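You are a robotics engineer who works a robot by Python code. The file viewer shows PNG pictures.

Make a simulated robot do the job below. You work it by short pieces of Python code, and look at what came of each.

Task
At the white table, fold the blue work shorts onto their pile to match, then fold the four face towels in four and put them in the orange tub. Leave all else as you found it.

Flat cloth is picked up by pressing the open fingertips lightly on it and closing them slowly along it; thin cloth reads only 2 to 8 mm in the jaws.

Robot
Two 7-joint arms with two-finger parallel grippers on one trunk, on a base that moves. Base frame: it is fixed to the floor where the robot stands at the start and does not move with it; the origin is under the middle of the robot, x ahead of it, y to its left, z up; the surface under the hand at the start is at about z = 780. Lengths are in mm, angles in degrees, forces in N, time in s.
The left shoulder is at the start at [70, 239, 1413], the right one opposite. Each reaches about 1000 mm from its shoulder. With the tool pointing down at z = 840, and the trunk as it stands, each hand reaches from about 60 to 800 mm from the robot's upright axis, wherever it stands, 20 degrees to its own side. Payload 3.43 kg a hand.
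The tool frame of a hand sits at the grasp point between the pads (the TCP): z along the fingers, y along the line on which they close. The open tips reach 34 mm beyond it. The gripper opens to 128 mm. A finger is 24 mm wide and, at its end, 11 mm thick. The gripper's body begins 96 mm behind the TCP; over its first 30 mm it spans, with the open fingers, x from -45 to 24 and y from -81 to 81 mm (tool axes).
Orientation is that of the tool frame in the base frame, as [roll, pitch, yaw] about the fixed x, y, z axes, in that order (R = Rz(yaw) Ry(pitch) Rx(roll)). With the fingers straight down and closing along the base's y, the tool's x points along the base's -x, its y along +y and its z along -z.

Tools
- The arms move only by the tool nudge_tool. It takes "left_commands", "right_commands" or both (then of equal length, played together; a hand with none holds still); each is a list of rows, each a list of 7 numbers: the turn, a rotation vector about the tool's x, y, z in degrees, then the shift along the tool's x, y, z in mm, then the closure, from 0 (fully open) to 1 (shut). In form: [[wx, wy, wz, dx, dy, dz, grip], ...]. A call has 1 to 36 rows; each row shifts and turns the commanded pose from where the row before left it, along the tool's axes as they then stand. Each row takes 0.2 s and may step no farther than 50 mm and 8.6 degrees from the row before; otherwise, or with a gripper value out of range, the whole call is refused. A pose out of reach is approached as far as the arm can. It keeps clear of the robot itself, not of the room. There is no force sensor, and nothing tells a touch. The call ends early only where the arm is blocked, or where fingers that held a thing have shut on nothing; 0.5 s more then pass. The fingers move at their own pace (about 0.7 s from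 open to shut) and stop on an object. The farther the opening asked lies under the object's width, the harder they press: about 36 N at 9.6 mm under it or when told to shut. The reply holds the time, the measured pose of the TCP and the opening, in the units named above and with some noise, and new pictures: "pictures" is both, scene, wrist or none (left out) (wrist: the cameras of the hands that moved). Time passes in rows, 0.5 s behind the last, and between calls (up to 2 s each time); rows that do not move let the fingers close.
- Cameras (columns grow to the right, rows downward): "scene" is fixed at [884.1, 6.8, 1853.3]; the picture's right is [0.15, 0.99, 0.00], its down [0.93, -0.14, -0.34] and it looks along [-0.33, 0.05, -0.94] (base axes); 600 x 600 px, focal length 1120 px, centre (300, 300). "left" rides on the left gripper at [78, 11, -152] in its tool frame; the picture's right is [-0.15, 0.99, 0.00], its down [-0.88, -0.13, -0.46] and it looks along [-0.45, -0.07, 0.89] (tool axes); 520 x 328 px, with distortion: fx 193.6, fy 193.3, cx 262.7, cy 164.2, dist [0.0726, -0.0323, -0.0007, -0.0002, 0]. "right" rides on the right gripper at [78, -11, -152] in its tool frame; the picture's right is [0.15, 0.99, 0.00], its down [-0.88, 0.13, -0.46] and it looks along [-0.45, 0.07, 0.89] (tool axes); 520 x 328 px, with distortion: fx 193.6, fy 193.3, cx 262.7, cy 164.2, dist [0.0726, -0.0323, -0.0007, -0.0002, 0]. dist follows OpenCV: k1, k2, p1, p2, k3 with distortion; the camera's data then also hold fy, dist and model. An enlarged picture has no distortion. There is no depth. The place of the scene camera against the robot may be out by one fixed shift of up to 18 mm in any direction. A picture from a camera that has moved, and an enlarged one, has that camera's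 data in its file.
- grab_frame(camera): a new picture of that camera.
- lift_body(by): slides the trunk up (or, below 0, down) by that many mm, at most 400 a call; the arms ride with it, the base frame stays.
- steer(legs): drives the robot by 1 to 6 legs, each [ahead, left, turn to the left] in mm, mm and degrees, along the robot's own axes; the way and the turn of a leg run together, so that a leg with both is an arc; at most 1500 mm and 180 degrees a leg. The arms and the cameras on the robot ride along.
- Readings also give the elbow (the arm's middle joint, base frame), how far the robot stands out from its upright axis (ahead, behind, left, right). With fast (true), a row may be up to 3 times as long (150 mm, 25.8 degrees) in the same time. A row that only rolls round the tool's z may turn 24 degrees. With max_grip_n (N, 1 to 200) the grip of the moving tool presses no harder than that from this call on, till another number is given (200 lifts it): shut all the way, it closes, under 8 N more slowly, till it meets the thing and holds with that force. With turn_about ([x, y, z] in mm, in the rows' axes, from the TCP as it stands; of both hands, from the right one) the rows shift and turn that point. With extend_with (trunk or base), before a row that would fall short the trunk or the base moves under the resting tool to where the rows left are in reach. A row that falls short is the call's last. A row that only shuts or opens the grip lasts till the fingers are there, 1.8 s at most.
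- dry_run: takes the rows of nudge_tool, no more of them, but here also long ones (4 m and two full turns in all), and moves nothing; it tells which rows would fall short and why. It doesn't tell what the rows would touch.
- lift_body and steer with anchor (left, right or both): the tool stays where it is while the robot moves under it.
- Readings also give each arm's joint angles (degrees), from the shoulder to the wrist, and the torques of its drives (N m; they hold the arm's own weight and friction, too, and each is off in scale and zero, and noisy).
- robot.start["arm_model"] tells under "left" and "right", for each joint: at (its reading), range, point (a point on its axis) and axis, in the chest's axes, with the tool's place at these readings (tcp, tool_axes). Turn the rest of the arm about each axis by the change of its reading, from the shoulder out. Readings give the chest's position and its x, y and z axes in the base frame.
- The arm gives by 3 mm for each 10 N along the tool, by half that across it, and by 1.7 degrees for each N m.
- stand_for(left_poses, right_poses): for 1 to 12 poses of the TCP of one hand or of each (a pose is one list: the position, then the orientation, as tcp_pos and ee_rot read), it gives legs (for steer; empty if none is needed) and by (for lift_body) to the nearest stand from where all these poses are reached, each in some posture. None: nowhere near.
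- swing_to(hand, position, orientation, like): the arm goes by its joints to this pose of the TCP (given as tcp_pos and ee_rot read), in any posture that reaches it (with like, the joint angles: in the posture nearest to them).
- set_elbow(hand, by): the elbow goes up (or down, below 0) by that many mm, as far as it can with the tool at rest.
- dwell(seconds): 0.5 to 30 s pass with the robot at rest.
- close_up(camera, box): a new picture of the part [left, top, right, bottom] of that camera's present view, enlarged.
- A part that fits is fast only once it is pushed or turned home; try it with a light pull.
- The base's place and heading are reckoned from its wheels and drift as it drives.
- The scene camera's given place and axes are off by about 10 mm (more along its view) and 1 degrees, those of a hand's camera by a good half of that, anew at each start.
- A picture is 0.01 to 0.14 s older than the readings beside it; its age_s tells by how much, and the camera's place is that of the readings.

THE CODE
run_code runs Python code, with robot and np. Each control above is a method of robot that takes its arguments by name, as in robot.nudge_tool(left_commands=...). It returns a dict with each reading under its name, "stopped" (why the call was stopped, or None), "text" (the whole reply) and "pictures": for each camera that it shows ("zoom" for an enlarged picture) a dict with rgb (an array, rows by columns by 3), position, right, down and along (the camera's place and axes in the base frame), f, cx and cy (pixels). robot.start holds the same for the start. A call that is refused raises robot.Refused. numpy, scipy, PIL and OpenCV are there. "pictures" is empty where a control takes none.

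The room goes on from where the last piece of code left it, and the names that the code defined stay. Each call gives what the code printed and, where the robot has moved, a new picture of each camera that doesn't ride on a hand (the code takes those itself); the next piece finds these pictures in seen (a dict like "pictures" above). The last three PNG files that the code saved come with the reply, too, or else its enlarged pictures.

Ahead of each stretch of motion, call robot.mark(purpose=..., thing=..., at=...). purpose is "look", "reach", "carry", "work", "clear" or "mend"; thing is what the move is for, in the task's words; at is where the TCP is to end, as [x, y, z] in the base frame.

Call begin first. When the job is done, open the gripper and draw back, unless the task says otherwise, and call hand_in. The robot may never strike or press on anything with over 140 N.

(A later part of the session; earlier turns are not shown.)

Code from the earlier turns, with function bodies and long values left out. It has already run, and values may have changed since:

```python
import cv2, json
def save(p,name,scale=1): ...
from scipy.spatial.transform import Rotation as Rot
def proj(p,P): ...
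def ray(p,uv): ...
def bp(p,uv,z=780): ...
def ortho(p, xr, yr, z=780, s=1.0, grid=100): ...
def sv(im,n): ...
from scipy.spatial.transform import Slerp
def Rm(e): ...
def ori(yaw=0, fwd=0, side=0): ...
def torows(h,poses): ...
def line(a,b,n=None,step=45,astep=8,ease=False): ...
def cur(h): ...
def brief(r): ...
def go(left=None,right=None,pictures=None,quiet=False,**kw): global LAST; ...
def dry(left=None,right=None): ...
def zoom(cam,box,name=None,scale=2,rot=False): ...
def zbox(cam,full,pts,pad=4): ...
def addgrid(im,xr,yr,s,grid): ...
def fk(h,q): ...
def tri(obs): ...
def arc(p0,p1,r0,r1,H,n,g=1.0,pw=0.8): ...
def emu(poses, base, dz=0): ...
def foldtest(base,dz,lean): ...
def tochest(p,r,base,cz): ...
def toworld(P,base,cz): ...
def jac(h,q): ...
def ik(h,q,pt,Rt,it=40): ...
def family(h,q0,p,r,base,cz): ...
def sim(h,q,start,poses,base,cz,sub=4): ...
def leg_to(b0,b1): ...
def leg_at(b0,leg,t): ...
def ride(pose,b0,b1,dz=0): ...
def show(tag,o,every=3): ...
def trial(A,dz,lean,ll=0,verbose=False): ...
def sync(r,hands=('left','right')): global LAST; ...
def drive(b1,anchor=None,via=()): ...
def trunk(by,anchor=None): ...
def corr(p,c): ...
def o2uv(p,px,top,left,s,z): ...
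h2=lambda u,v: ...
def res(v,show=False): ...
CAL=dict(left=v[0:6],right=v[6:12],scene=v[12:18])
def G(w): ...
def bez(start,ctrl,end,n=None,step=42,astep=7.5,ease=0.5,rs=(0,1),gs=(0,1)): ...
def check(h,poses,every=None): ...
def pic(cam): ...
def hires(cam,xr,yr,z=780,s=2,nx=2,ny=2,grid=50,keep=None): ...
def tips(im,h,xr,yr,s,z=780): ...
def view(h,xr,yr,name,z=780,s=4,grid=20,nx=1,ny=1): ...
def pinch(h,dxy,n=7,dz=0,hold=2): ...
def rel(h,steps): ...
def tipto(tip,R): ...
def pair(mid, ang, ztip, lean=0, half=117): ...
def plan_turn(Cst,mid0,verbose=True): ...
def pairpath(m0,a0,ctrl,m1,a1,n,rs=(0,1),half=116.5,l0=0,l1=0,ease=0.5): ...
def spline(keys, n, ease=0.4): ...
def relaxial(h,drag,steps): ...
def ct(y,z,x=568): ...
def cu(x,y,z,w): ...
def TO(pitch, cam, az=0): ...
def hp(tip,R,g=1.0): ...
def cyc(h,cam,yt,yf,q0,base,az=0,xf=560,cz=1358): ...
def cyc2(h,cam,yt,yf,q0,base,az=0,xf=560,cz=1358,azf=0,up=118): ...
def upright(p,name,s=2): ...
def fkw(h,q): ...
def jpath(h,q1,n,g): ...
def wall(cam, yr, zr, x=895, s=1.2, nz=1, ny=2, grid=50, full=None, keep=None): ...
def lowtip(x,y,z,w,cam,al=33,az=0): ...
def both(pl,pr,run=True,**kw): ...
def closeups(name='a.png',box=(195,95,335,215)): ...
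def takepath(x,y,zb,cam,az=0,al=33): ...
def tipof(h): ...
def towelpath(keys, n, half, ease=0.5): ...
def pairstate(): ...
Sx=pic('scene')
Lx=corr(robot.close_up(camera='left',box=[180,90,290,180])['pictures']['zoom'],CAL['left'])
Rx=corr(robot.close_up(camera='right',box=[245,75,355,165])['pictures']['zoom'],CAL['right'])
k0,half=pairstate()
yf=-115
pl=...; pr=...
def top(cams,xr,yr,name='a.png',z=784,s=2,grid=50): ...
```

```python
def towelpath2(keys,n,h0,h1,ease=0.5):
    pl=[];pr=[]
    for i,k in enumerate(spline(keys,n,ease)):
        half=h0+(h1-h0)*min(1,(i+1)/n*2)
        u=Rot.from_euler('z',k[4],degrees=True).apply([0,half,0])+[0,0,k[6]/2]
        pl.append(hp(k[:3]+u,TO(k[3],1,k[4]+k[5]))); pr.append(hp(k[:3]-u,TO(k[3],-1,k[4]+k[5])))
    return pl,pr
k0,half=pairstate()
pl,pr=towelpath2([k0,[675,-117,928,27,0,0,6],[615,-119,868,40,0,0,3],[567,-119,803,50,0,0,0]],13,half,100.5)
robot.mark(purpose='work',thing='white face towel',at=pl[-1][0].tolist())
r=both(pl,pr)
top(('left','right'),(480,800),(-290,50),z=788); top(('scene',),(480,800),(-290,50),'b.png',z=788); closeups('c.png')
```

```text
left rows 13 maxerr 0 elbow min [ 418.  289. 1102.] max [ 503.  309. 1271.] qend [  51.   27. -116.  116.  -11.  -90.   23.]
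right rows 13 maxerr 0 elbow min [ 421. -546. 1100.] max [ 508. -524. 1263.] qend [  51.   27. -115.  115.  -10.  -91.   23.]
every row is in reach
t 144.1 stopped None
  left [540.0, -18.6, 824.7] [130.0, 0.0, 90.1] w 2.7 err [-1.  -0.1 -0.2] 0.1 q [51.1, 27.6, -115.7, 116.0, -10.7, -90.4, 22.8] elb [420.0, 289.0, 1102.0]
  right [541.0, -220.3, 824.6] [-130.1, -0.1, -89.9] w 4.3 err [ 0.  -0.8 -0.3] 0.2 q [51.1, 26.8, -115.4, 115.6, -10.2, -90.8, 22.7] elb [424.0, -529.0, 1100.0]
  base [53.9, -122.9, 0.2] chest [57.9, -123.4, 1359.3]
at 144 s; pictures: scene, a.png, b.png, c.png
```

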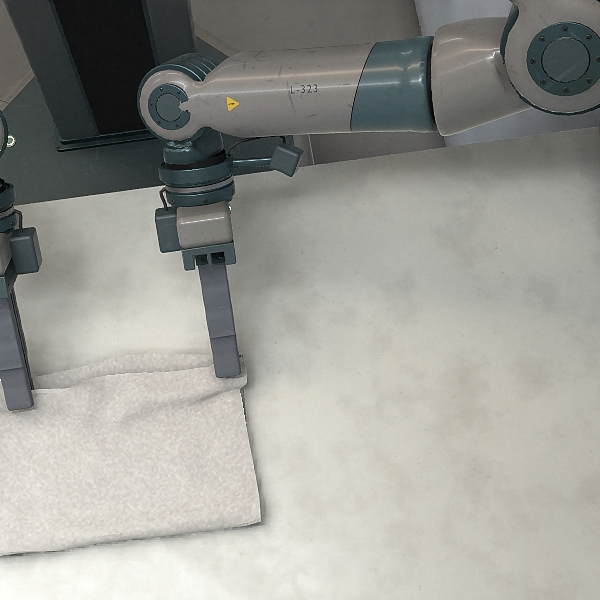

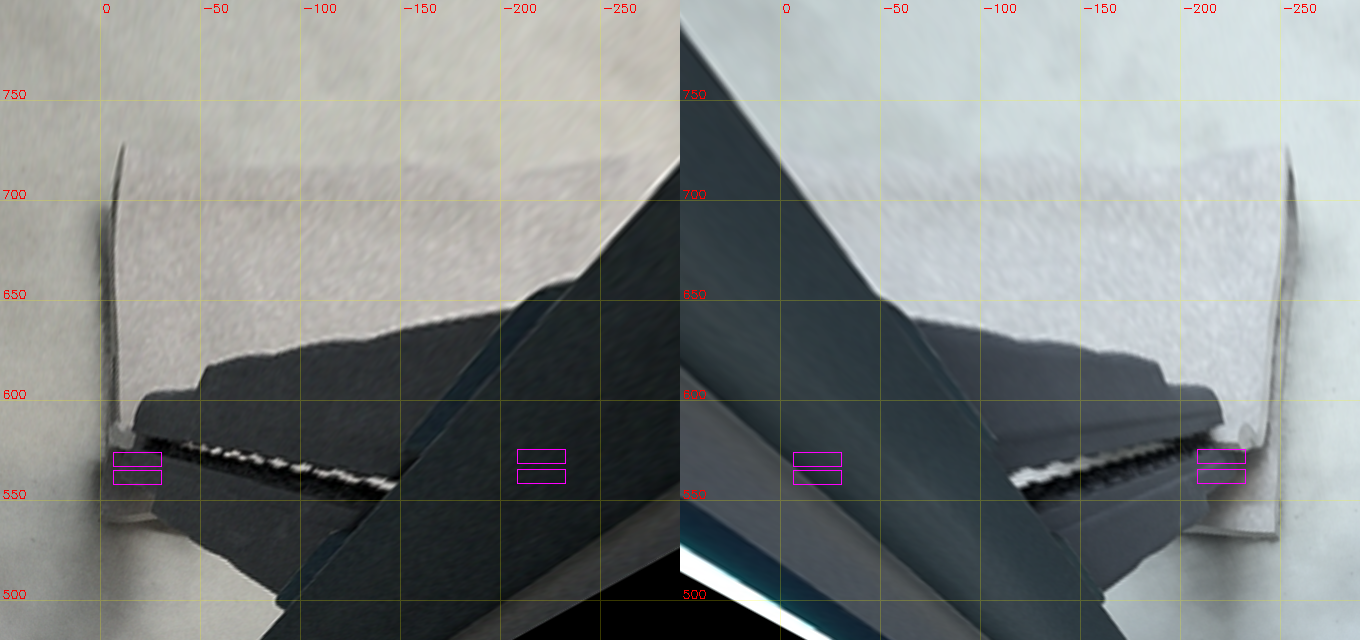

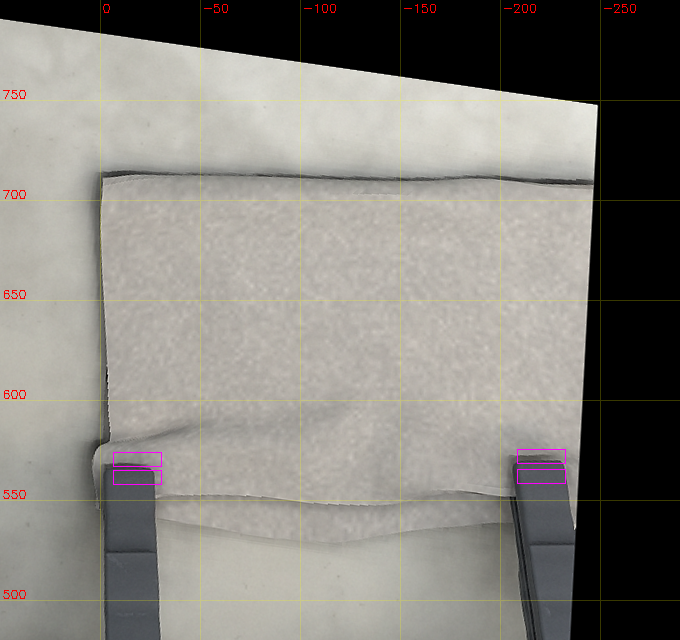

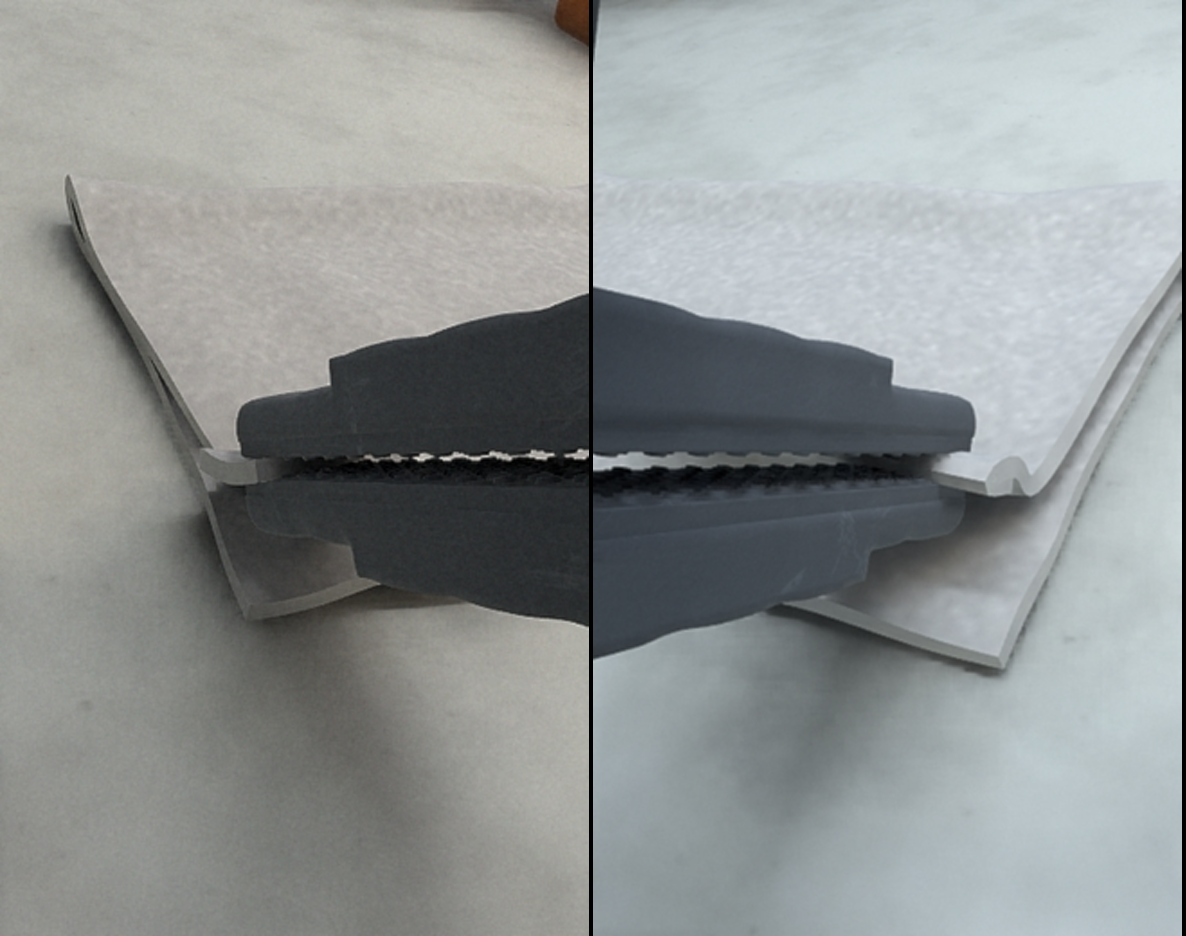

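```python
def letgo(h,pull=6):
    p,R,g=cur(h); ax=R.apply([0,0,1]); f=np.array([ax[0],ax[1],0]); f/=np.linalg.norm(f); yv=R.apply([0,1,0]); yv=yv*np.sign(yv[2])
    p=p-f*pull+[0,0,-1]
    return [(p,R,1.0),(p+yv*6,R,G(15)),(p+yv*12,R,G(27)),(p+yv*13-f*9,R,G(30)),(p+yv*14-f*24+[0,0,2],R,G(32)),(p+yv*14-f*40+[0,0,14],R,G(36))]
def inl(mid,ang,ztip,half,w,pitch=0,splay=6):
    # two hands on one line; ang=0: side by side facing +x; cameras outside, bodies splayed apart
    Q=Rot.from_euler('z',ang,degrees=True); m=np.array([mid[0],mid[1],ztip]); out=[]
    for sg in(1,-1):
        R=Q*Rot.from_euler('y',-pitch,degrees=True)*Rot.from_euler('x',-sg*splay,degrees=True)*TO(0,sg,0)
        out.append(hp(m+Q.apply([0,sg*half,0]),R,G(w)))
    return out
def pairmove(sL,sR,keys,n,ease=0.5):
    # keys: x,y,z,ang,half,w,pitch,splay
    P=[inl(k[:2],k[3],k[2],k[4],k[5],k[6],k[7]) for k in spline(keys,n,ease)]
    return [x[0] for x in P],[x[1] for x in P]
def keyof(a,c):
    ta,tc=a[0]+a[1].apply([0,0,34]),c[0]+c[1].apply([0,0,34]); d=ta-tc; ang=np.degrees(np.arctan2(-d[0],d[1]))
    f=Rot.from_euler('z',-ang,degrees=True).apply(a[1].apply([0,0,1]))
    return [*((ta+tc)/2),ang,np.linalg.norm(d[:2])/2,128*(1-a[2]),np.degrees(np.arctan2(f[0],-f[2])),-np.degrees(np.arcsin(f[1]))]
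pl=letgo('left'); pr=letgo('right'); k=keyof(pl[-1],pr[-1]); print(np.round(k,1))
a,c_=pairmove(None,None,[k,[560,-121,870,-22,95,50,34,1],[605,-123,875,-58,80,60,14,4],[627,-123,835,-90,69,60,0,6]],17,ease=0.3)
pl+=a; pr+=c_
rows=np.array(torows('left',pl)); print(np.linalg.norm(rows[:,:3],axis=1).max())
robot.mark(purpose='reach',thing='white face towel',at=pl[-1][0].tolist())
both(pl,pr,run=False)
```

```text
[ 530.  -119.   826.7   -0.   100.5   36.    50.    -0. ]
9.855639444082511
left rows 23 maxerr 0 elbow min [ 412.   98. 1097.] max [ 548.  337. 1364.] qend [  83.    1. -126.   61.  109.  -58. -125.]
right rows 23 maxerr 0 elbow min [ 380. -530. 1021.] max [ 430. -417. 1103.] qend [  35.   11.  -60.  103.   32. -106.   66.]
every row is in reach
at 144 s; pictures: scene
```

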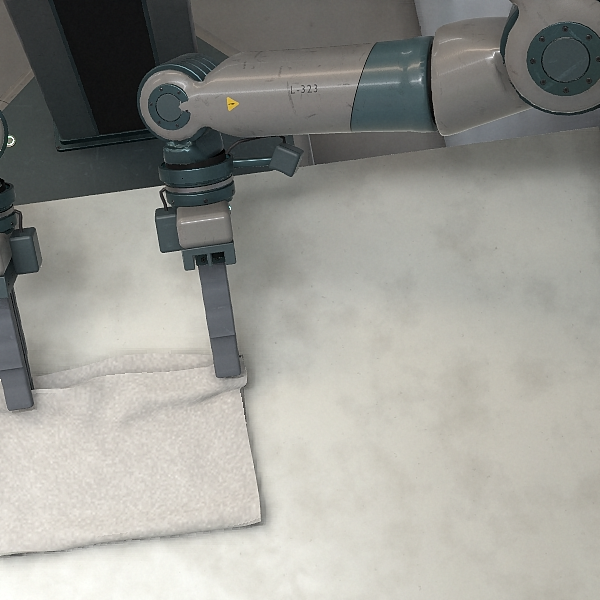

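```python
pl=letgo('left'); pr=letgo('right')
a,c_=pairmove(None,None,[k,[570,-128,868,-25,90,50,33,1],[610,-126,872,-60,78,60,13,4],[627,-123,835,-90,69,60,0,6]],21,ease=0.3)
pl+=a; pr+=c_
for h,P in(('left',pl),('right',pr)): rows=np.array(torows(h,P)); print(np.linalg.norm(rows[:,:3],axis=1).max())
o=check('left',pl); print([int(x[2][3][1]) for x in o]); print(dry(pl,pr)['text'])
```

```text
8.593533468326756
8.129435190329476
left rows 27 maxerr 0 elbow min [ 412.   98. 1097.] max [ 548.  328. 1359.] qend [  83.    1. -126.   61.  109.  -58. -125.]
[289, 289, 290, 290, 291, 291, 294, 298, 303, 309, 315, 321, 326, 327, 325, 318, 300, 267, 229, 208, 194, 178, 160, 142, 125, 111, 98]
every row is in reach
every row is in reach
at 144 s; pictures: scene
```

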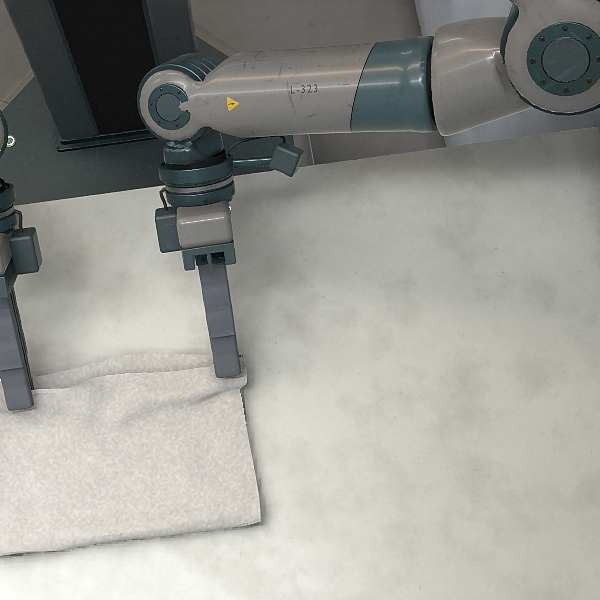

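```python
def resample(starts,paths,step=38,astep=7.6,ease=0.3):
    N=len(paths[0]); d=np.zeros(N)
    for s,P in zip(starts,paths):
        Q=[s]+list(P)
        d=np.maximum(d,[max(np.linalg.norm(Q[i+1][0]-Q[i][0])/step,np.degrees((Q[i][1].inv()*Q[i+1][1]).magnitude())/astep,1e-4) for i in range(N)])
    s_=np.r_[0,np.cumsum(d)]; n=int(np.ceil(s_[-1]*(1+0.5*ease)*0.93)); u=np.arange(1,n+1)/n; u=(1-ease)*u+ease*u*u*(3-2*u); out=[]
    for s,P in zip(starts,paths):
        Q=[s]+list(P); sl=Slerp(s_,Rot.concatenate([q[1] for q in Q])); X=np.array([[*q[0],q[2]] for q in Q]); o=[]
        for t in np.minimum(u*s_[-1],s_[-1]):
            v=np.array([np.interp(t,s_,X[:,j]) for j in range(4)]); o.append((v[:3],sl(t),float(np.clip(v[3],0,1))))
        out.append(o)
    return out
def pairflow(sL,sR,keys,**kw):
    a,c=pairmove(None,None,keys,120,ease=0); return resample([sL,sR],[a,c],**kw)
pl=letgo('left'); pr=letgo('right')
a,c_=pairflow(pl[-1],pr[-1],[k,[570,-128,868,-25,90,50,33,1],[610,-126,872,-60,78,60,13,4],[627,-123,830,-90,69,60,0,6]])
pl+=a; pr+=c_
robot.mark(purpose='reach',thing='white face towel',at=pl[-1][0].tolist())
r=both(pl,pr)
top(('left','right'),(480,780),(-290,50),z=787); top(('scene',),(480,800),(-290,50),'b.png',z=787)
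```

```text
left rows 21 maxerr 0 elbow min [ 412.   97. 1097.] max [ 548.  328. 1361.] qend [  83.    1. -126.   60.  109.  -58. -125.]
right rows 21 maxerr 0 elbow min [ 376. -530. 1017.] max [ 430. -415. 1103.] qend [  34.   11.  -60.  102.   31. -106.   65.]
every row is in reach
t 149.0 stopped None
  left [699.1, -123.7, 863.7] [-180.0, 6.2, 0.2] w 58.9 err [-0.5 -0.7 -0.1] 0.3 q [80.1, 2.9, -119.1, 61.4, 101.3, -62.5, -123.3] elb [543.0, 110.0, 1270.0]
  right [555.3, -123.9, 863.5] [-179.9, 5.8, 179.9] w 61.0 err [ 0.9 -0.9 -0.3] 0.2 q [47.7, 16.0, -77.5, 102.4, 44.1, -95.8, 78.9] elb [440.0, -450.0, 1082.0]
  base [53.9, -122.9, 0.2] chest [59.5, -123.6, 1359.1]
at 149 s; pictures: scene, a.png, b.png
```

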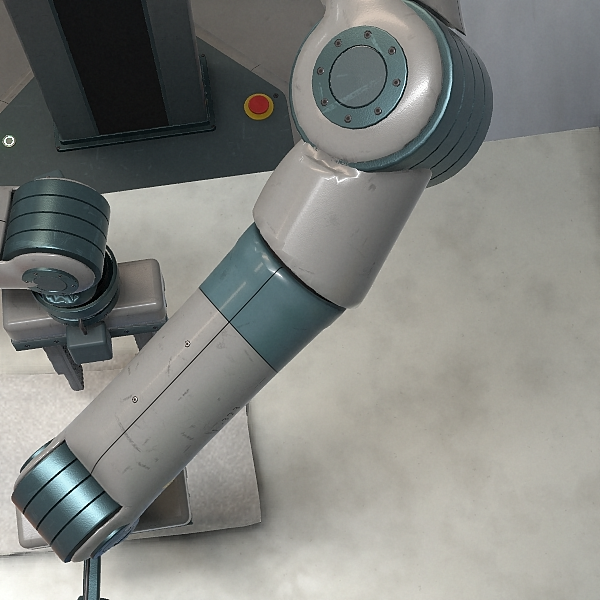

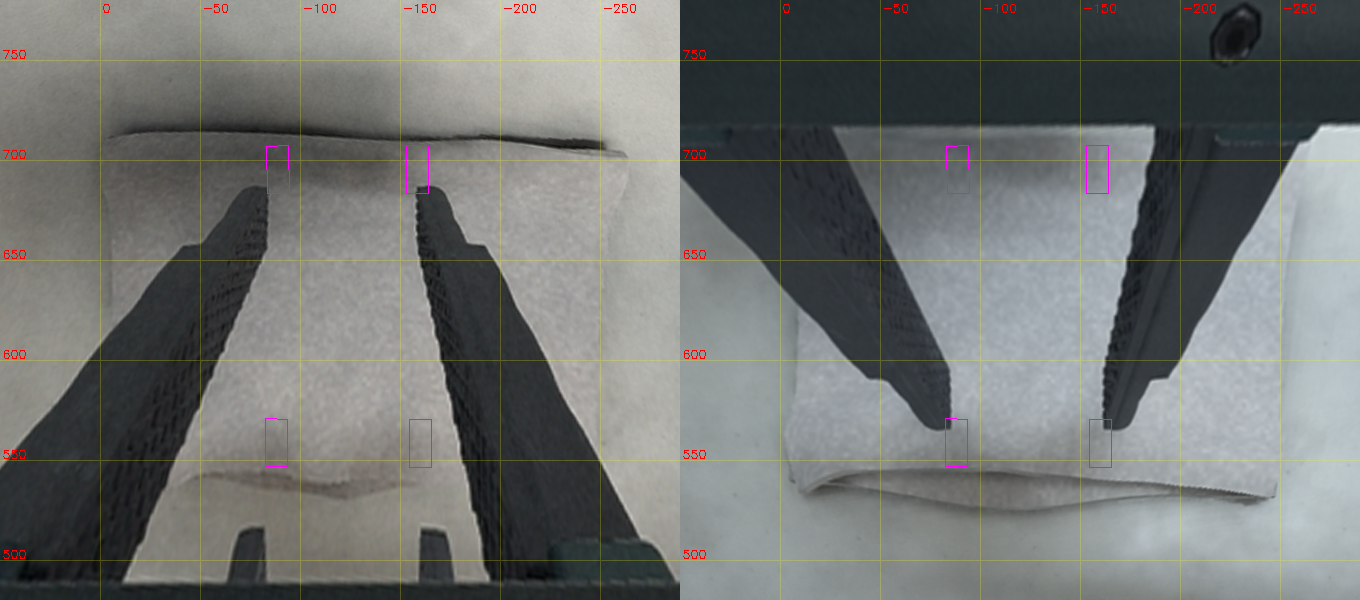

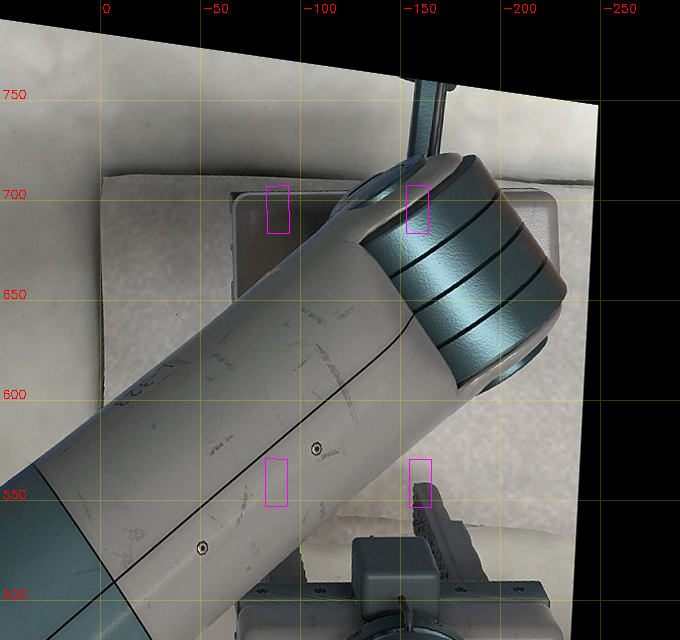

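```python
def ridge(mid,ang,half,z,w=60,splay=6):
    s=inl(mid,ang,z+9,half,w,0,splay); pl=line(cur('left'),s[0],n=3); pr=line(cur('right'),s[1],n=3)
    seq=[(z+3,w),(z,w)]+[(z-0.3*(i%2),w*(1-i/8)) for i in range(1,9)]+[(z-0.3,0),(z,0)]
    for zz,ww in seq:
        a,c=inl(mid,ang,zz,half,ww,0,splay); pl.append(a); pr.append(c)
    return pl,pr
pl,pr=ridge((625,-126),-90.5,68,783.5)
robot.mark(purpose='work',thing='white face towel',at=pl[-1][0].tolist())
r=both(pl,pr)
ims=[zoom(h,[150,60,370,200]) for h in('left','right')]; sv(cv2.resize(np.vstack([i['rgb'][::-1,::-1] for i in ims]),None,fx=1.6,fy=1.6),'a.png')
```

```text
left rows 15 maxerr 0 elbow min [ 530.   91. 1232.] max [ 538.  105. 1258.] qend [  75.    0. -120.   54.  101.  -61. -127.]
right rows 15 maxerr 0 elbow min [ 424. -449. 1065.] max [ 434. -448. 1077.] qend [ 45.  16. -79.  97.  41. -90.  77.]
every row is in reach
t 158.1 stopped None
  left [696.6, -127.6, 820.5] [179.9, 6.1, -0.5] w 11.1 err [ 0.  -1.   3.2] 0.1 q [75.5, 0.6, -119.7, 54.8, 100.7, -60.8, -126.9] elb [534.0, 93.0, 1236.0]
  right [554.9, -125.8, 821.1] [179.7, 6.4, 179.3] w 8.1 err [ 1.5 -0.4  3.8] 0.5 q [45.2, 16.1, -79.4, 98.1, 40.9, -90.4, 77.8] elb [427.0, -450.0, 1068.0]
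  base [53.9, -122.9, 0.2] chest [57.7, -123.8, 1359.2]
at 158 s; pictures: scene, a.png
```

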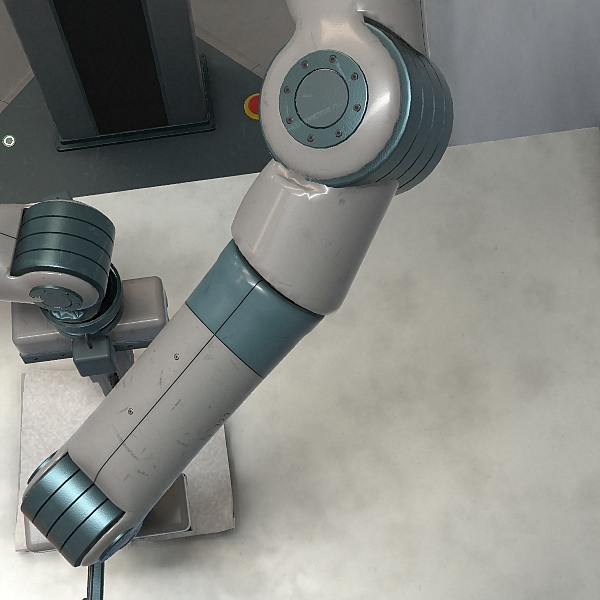

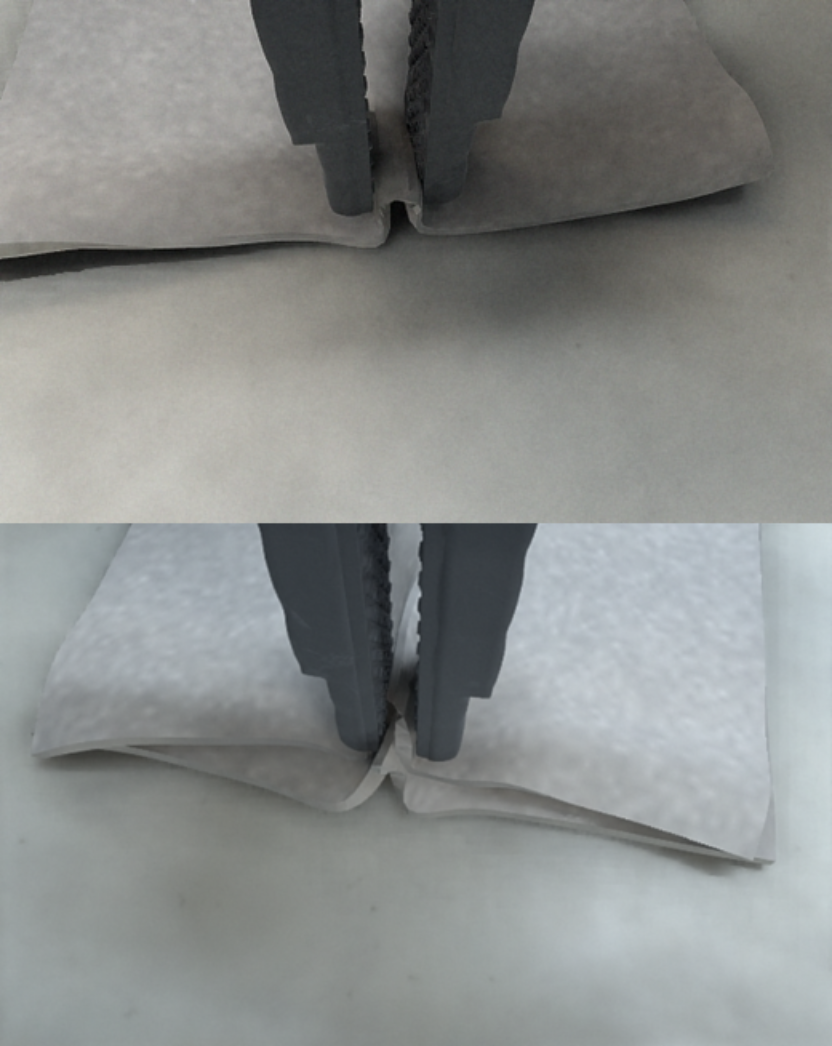

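```python
k=keyof(cur('left'),cur('right')); print(np.round(k,1))
pl,pr=pairflow(cur('left'),cur('right'),[k,[625,-126,850,-90,68,0,0,6],[625,-135,910,-75,68,0,2,6],[635,-165,985,-35,68,0,10,6],[650,-190,1015,0,68,0,18,6]])
robot.mark(purpose='carry',thing='white face towel',at=[795,-454,832])
r=both(pl,pr)
sv(np.vstack([pic('left')['rgb'],pic('right')['rgb']]),'a.png')
```

```text
[ 625.  -126.   783.5  -90.5   68.     0.     0.     6. ]
left rows 16 maxerr 0 elbow min [ 532.  101. 1252.] max [ 548.  219. 1447.] qend [ 104.   14. -123.  110.   72.  -54.   13.]
right rows 16 maxerr 0 elbow min [ 431. -608. 1075.] max [ 482. -451. 1257.] qend [ 72.  39. -82. 118.  60. -84. -13.]
every row is in reach
t 162.7 stopped None
  left [638.3, -118.8, 1046.6] [161.9, 5.8, 87.9] w 8.9 err [-1.3 -0.4 -0.6] 0.3 q [106.1, 13.1, -124.8, 111.1, 71.7, -52.3, 14.0] elb [535.0, 188.0, 1459.0]
  right [638.9, -262.1, 1046.1] [-161.9, 5.9, -88.1] w 7.8 err [-0.7 -0.5 -1.1] 0.2 q [71.9, 39.4, -81.1, 118.9, 60.0, -84.3, -12.7] elb [460.0, -609.0, 1255.0]
  base [53.9, -122.9, 0.2] chest [59.5, -124.3, 1359.2]
at 163 s; pictures: scene, a.png
```

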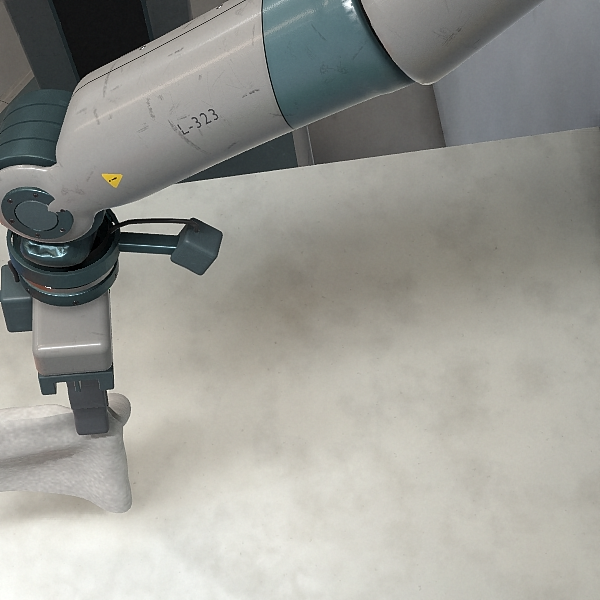

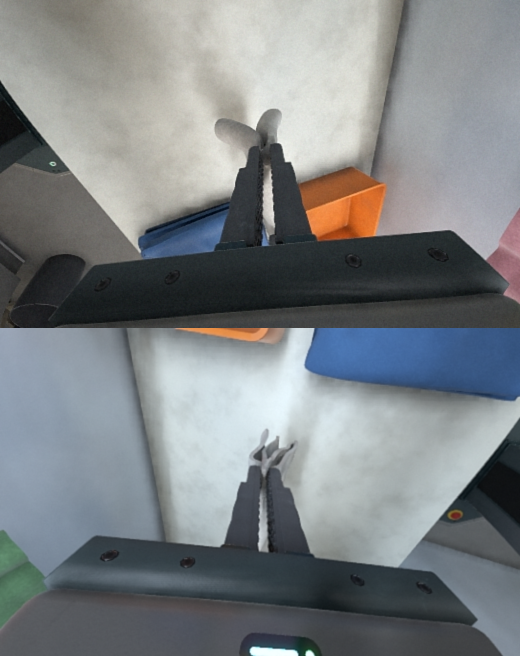

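```python
r=drive((112,-380,0))
ims=[zoom(h,[190,80,340,180]) for h in('left','right')]; sv(cv2.resize(np.vstack([i['rgb'] for i in ims]),None,fx=1.4,fy=1.4),'a.png')
top(('left','right'),(640,1040),(-720,-300),'b.png',z=890,s=1.5)
```

```text
t 165.2 stopped None
  left [698.0, -384.8, 1046.8] [161.9, 5.6, 88.0] w 8.9 err [0. 0. 0.] 0.0 q [106.1, 13.0, -124.7, 111.0, 71.9, -52.5, 14.1] elb [594.0, -77.0, 1459.0]
  right [698.3, -528.3, 1045.7] [-162.0, 6.0, -88.2] w 7.8 err [0. 0. 0.] 0.0 q [71.9, 39.5, -81.1, 118.8, 60.0, -84.2, -12.8] elb [518.0, -873.0, 1255.0]
  base [114.0, -388.0, 0.2] chest [118.9, -389.2, 1359.1]
at 166 s; pictures: scene, a.png, b.png
```

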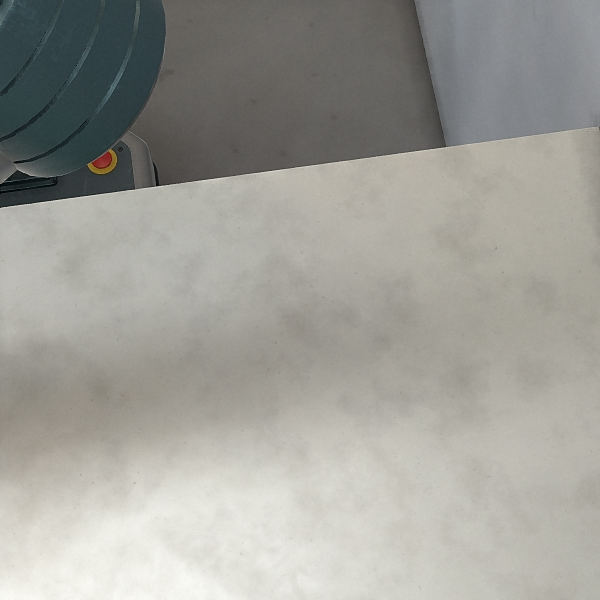

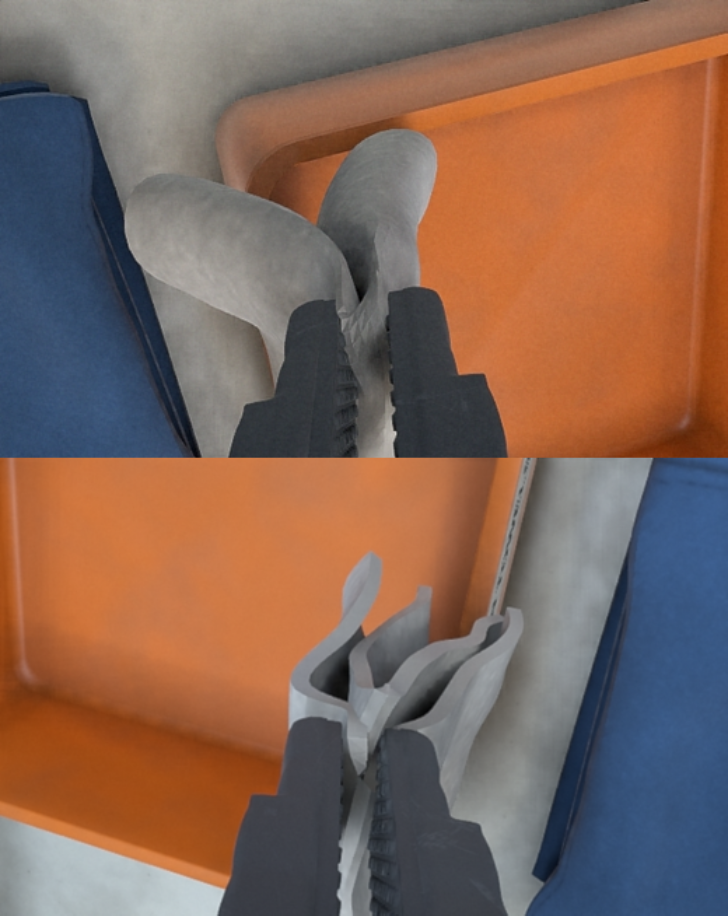

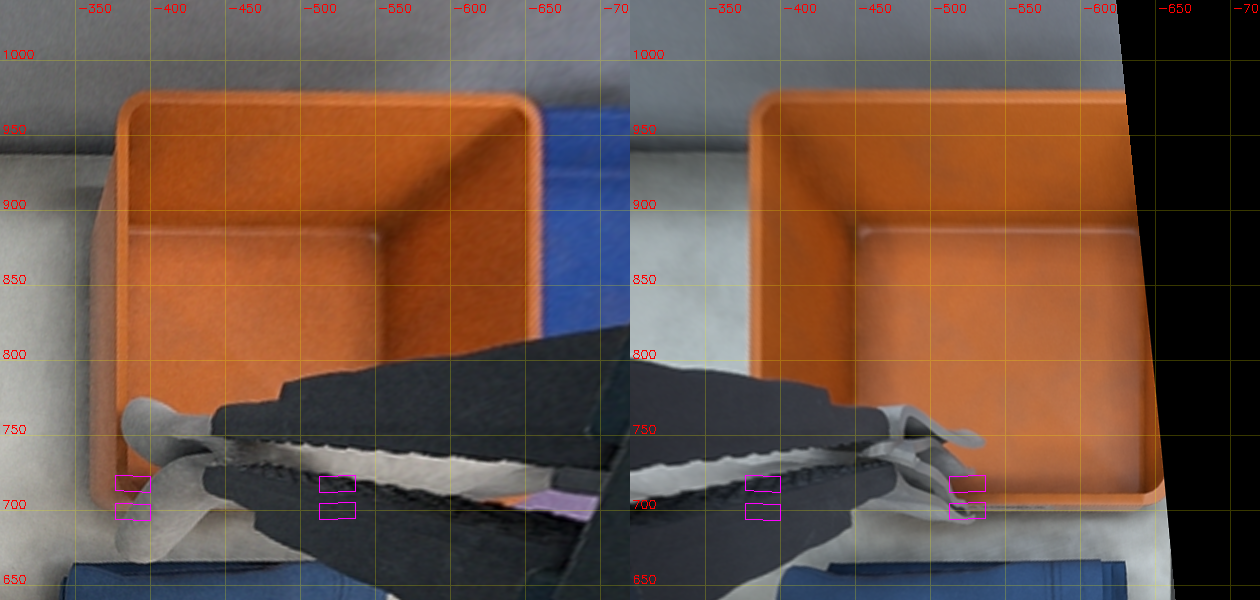

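```python
def tubkeys(k,yc,zf,half=68,dx=0):
    return [k,[790,yc+12,1012,0,half,0,28,6],[880+dx,yc,max(955,zf+150),0,half,0,38,6],[926+dx,yc,zf+98,0,half,0,40,6],[888+dx,yc,zf+78,0,half,0,37,6],[848+dx,yc,zf+46,0,half,0,29,6],[816+dx,yc,zf+19,0,half,0,21,6]]
k=keyof(cur('left'),cur('right')); print(np.round(k,1))
pl,pr=pairflow(cur('left'),cur('right'),tubkeys(k,-520,784),step=26)
robot.mark(purpose='carry',thing='white face towel',at=pl[-1][0].tolist())
r=both(pl,pr)
if r:
    ims=[zoom(h,[130,20,400,200]) for h in('left','right')]; sv(cv2.resize(np.vstack([i['rgb'] for i in ims]),None,fx=1.6,fy=1.6),'a.png')
```

```text
[ 7.0860e+02 -4.5650e+02  1.0141e+03  1.0000e-01  6.8100e+01  0.0000e+00
  1.8000e+01  6.0000e+00]
left rows 18 maxerr 0 elbow min [ 597. -196. 1269.] max [ 610.  -91. 1453.] qend [  80.   -3. -131.   68.   69.  -40.   -0.]
right rows 18 maxerr 0 elbow min [ 495. -901. 1168.] max [ 512. -839. 1256.] qend [ 58.  36. -87.  84.  50. -55. -32.]
every row is in reach
t 170.2 stopped None
  left [804.0, -447.6, 836.4] [158.5, 5.7, 87.9] w 8.6 err [0.1 0.8 1.8] 0.4 q [77.4, 0.7, -122.5, 68.8, 62.8, -45.4, -2.0] elb [597.0, -169.0, 1250.0]
  right [803.7, -590.3, 835.6] [-158.5, 5.4, -87.6] w 7.8 err [-0.2  1.3  1. ] 0.5 q [57.9, 35.4, -86.0, 84.9, 48.9, -56.3, -32.2] elb [496.0, -848.0, 1167.0]
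  base [113.9, -387.8, 0.2] chest [118.2, -388.0, 1359.7]
at 170 s; pictures: scene, a.png
```

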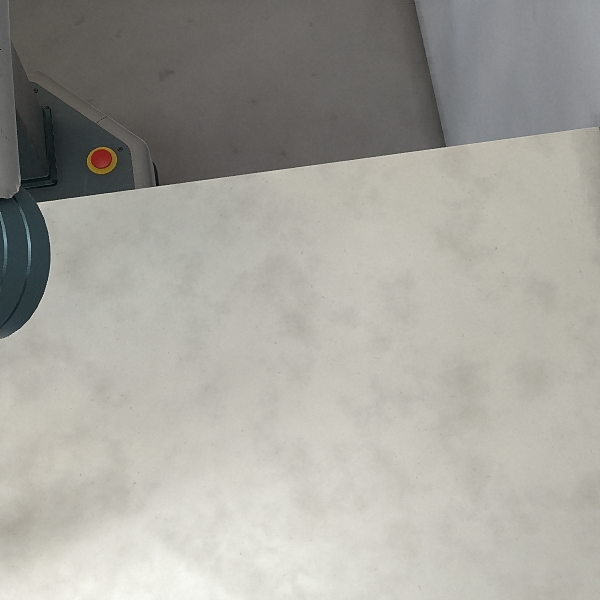

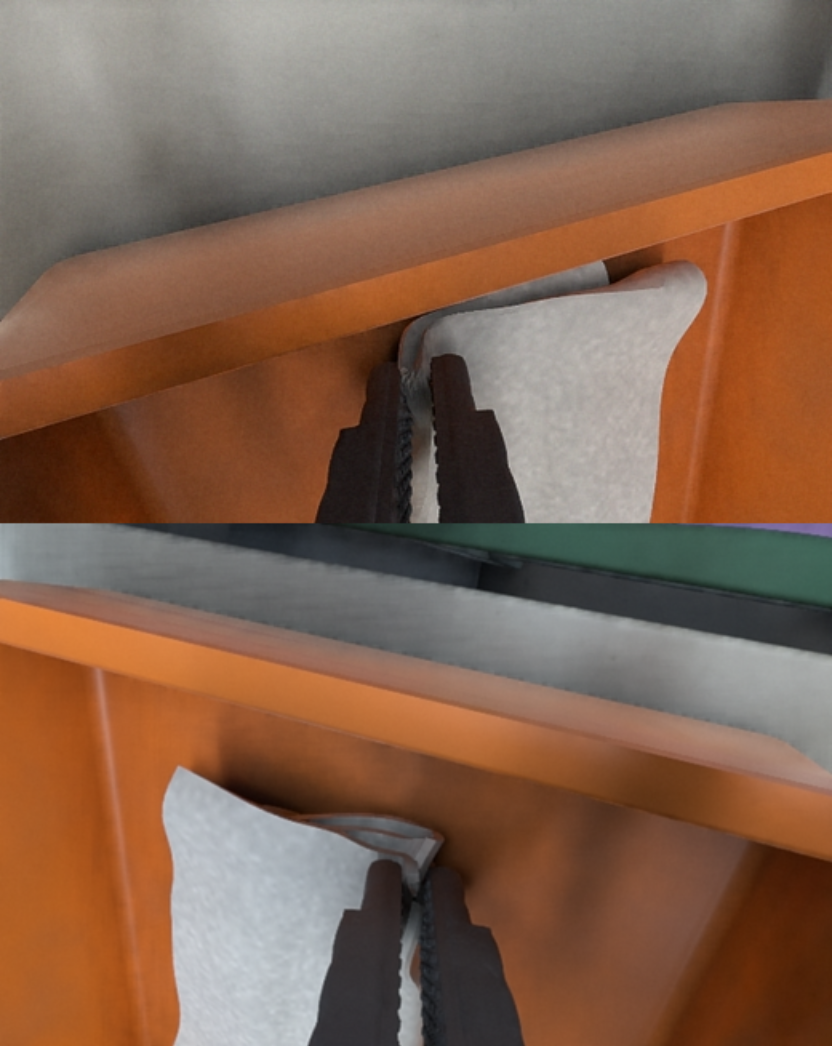

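```python
def tubrelease(k):
    x,y,z,ang,half,w,p,s=k
    K=[[x-1,y,z+3,ang,half,20,p,s],[x-5,y,z+6,ang,half,30,p-1,s],[x-14,y,z+12,ang,half,32,p-3,s],[x-24,y,z+24,ang,half,32,p-5,s],[x-30,y,z+50,ang,half,32,p-5,s]]
    P=[inl(q[:2],q[3],q[2],q[4],q[5],q[6],q[7]) for q in K]; return [a for a,_ in P],[c for _,c in P],K[-1]
k=keyof(cur('left'),cur('right'))
pl,pr,k2=tubrelease(k)
a,c_=pairflow(pl[-1],pr[-1],[k2,[782,-518,920,0,72,36,22,5],[772,-500,975,0,80,44,36,3]])
pl+=a; pr+=c_
robot.mark(purpose='clear',thing='white face towel',at=pl[-1][0].tolist())
r=both(pl,pr)
top(('left','right'),(690,1000),(-680,-360),'b.png',z=797,s=2.1)
sv(np.vstack([pic('left')['rgb'],pic('right')['rgb']]),'a.png')
```

```text
left rows 9 maxerr 0 elbow min [ 595. -172. 1248.] max [ 610. -120. 1373.] qend [  94.    7. -122.  104.   46.  -66.   25.]
right rows 9 maxerr 0 elbow min [ 479. -905. 1167.] max [ 497. -850. 1225.] qend [ 64.  45. -84. 118.  34. -75. -13.]
every row is in reach
t 172.5 stopped None
  left [752.0, -416.7, 1002.4] [144.0, 2.6, 88.4] w 43.5 err [-0.   1.5 -0.1] 0.2 q [94.4, 7.8, -122.3, 104.9, 45.4, -65.9, 25.8] elb [610.0, -116.0, 1375.0]
  right [751.6, -580.6, 1003.0] [-143.9, 2.2, -88.1] w 43.7 err [-0.4  1.2  0.5] 0.3 q [64.6, 44.6, -84.3, 118.0, 33.7, -75.4, -12.9] elb [480.0, -903.0, 1222.0]
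  base [113.9, -387.8, 0.2] chest [118.4, -388.0, 1359.3]
at 173 s; pictures: scene, b.png, a.png
```

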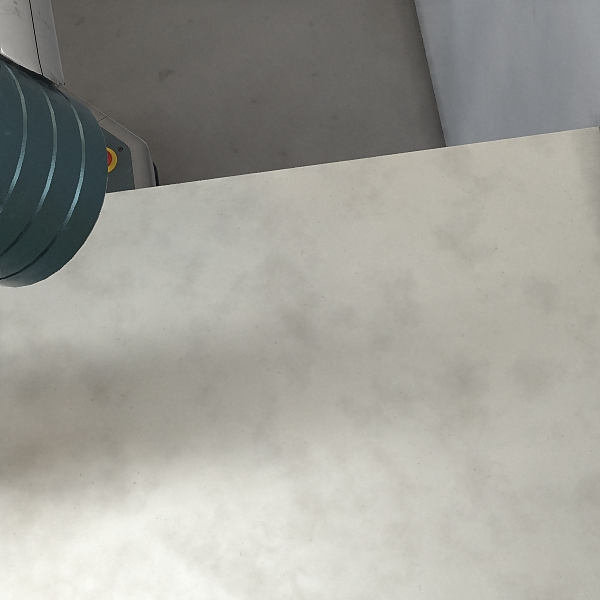

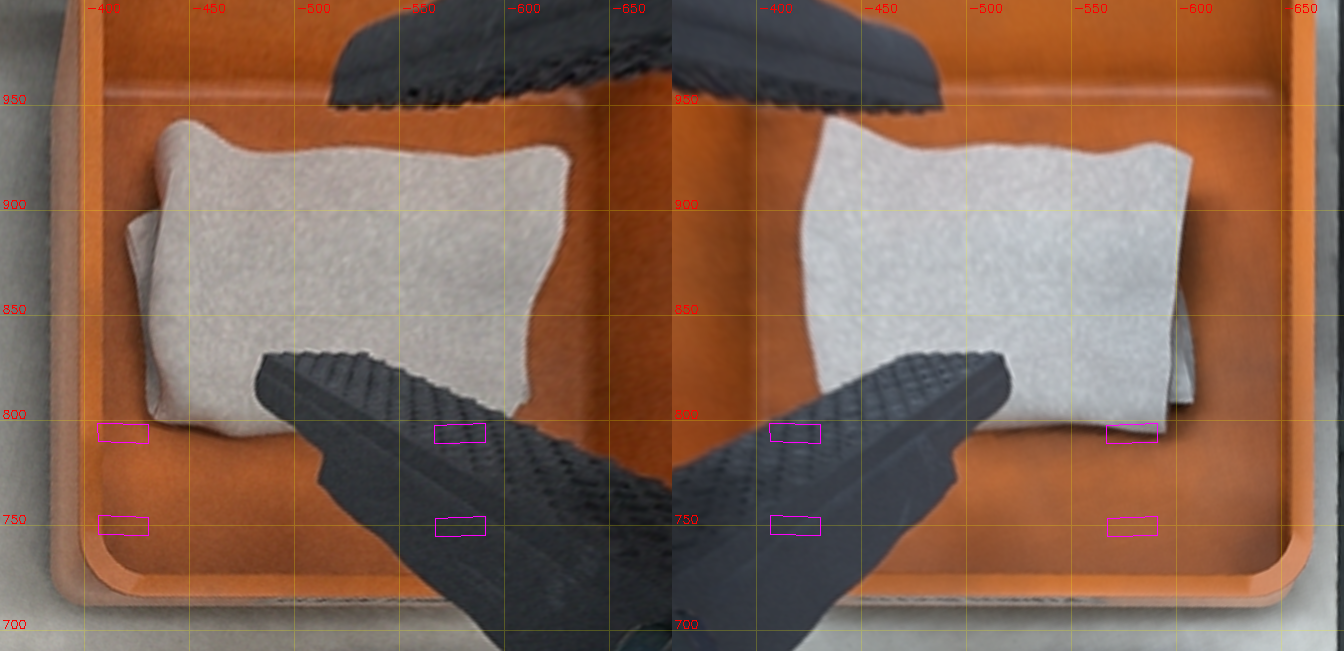

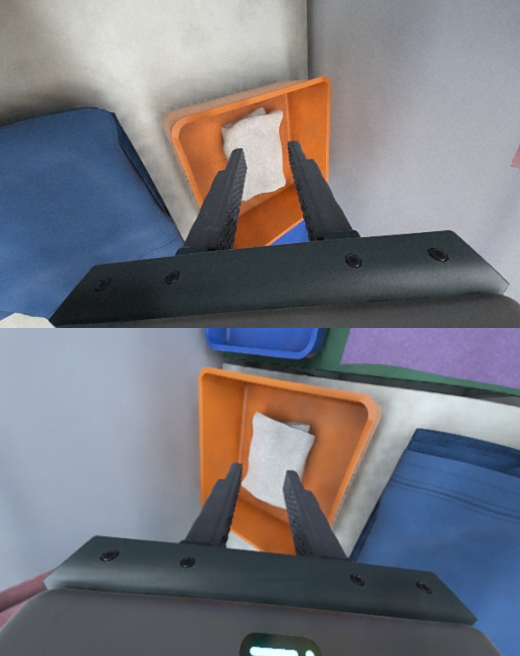

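```python
a=upright(pic('left'),None,2); b=upright(pic('right'),None,2); print(a.shape,b.shape)
sv(np.hstack([a,b]),'a.png')
sv(pic('scene')['rgb'],'b.png')
```

```text
(1040, 656, 3) (1040, 656, 3)
at 173 s; pictures: a.png, b.png
```

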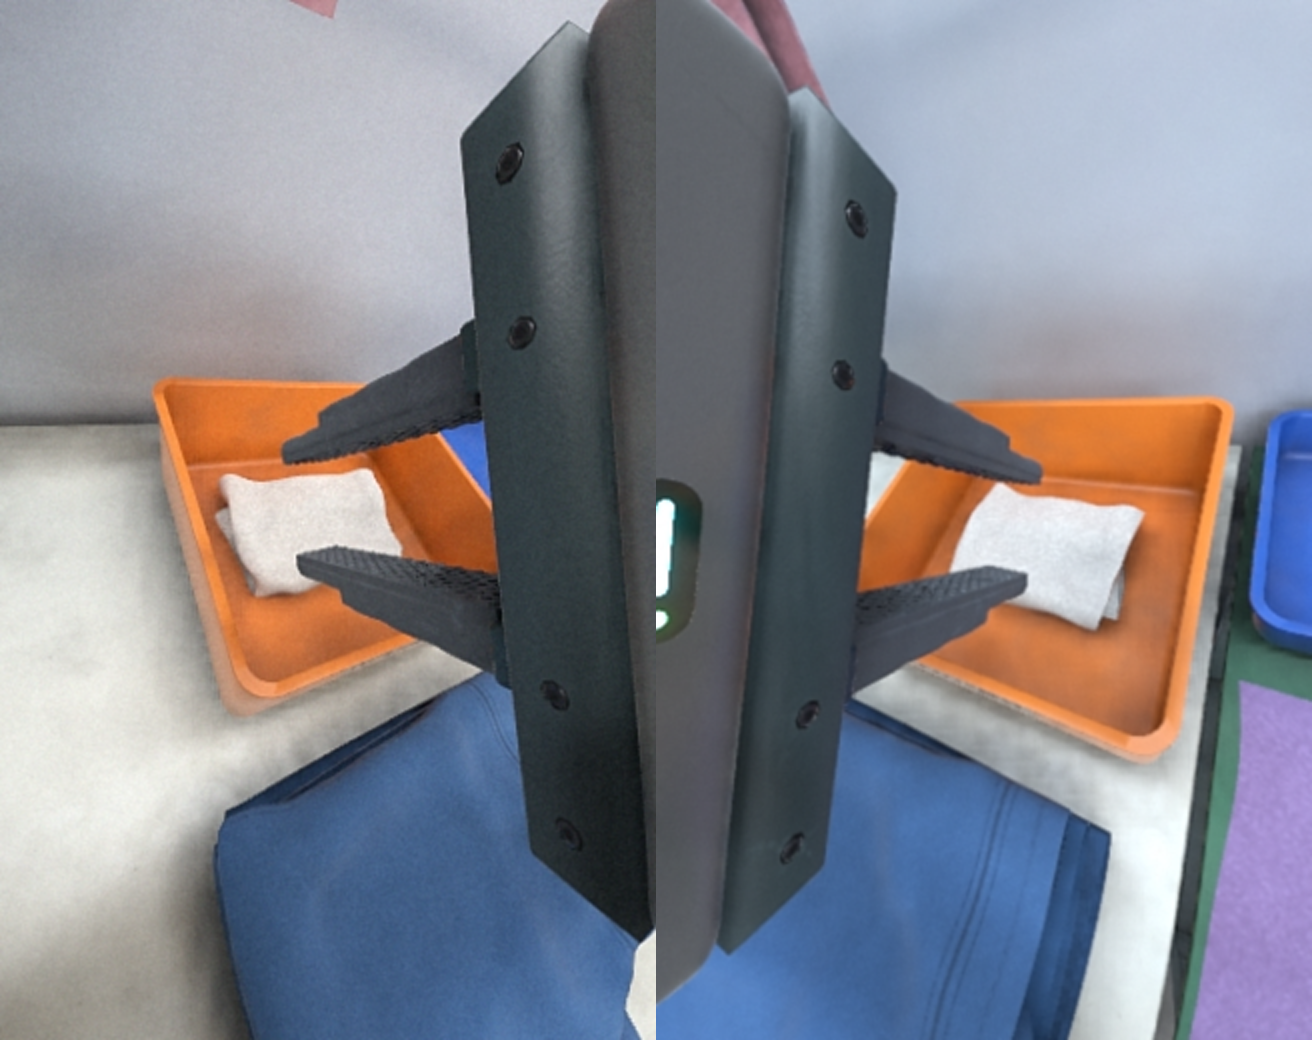

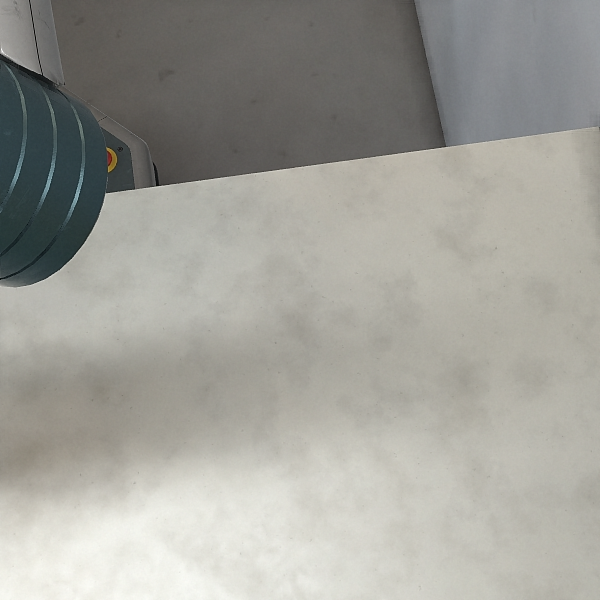

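```python
ims=[]; Z={}
for h in('left','right'):
    f=pic(h); pts=[[x,y,800] for x in (770,960) for y in (-640,-400)]
    p=corr(robot.close_up(camera=h,box=zbox(h,f,pts))['pictures']['zoom'],CAL[h]); Z[h]=p; ims.append(upright(p,None,1.6)); print(ims[-1].shape)
H=max(i.shape[0] for i in ims); sv(np.hstack([np.pad(i,((0,H-i.shape[0]),(0,4),(0,0))) for i in ims]),'a.png')
top(('left','right'),(740,980),(-660,-380),'b.png',z=800,s=2.5,grid=20)
```

```text
(832, 523, 3)
(832, 523, 3)
at 173 s; pictures: a.png, b.png
```

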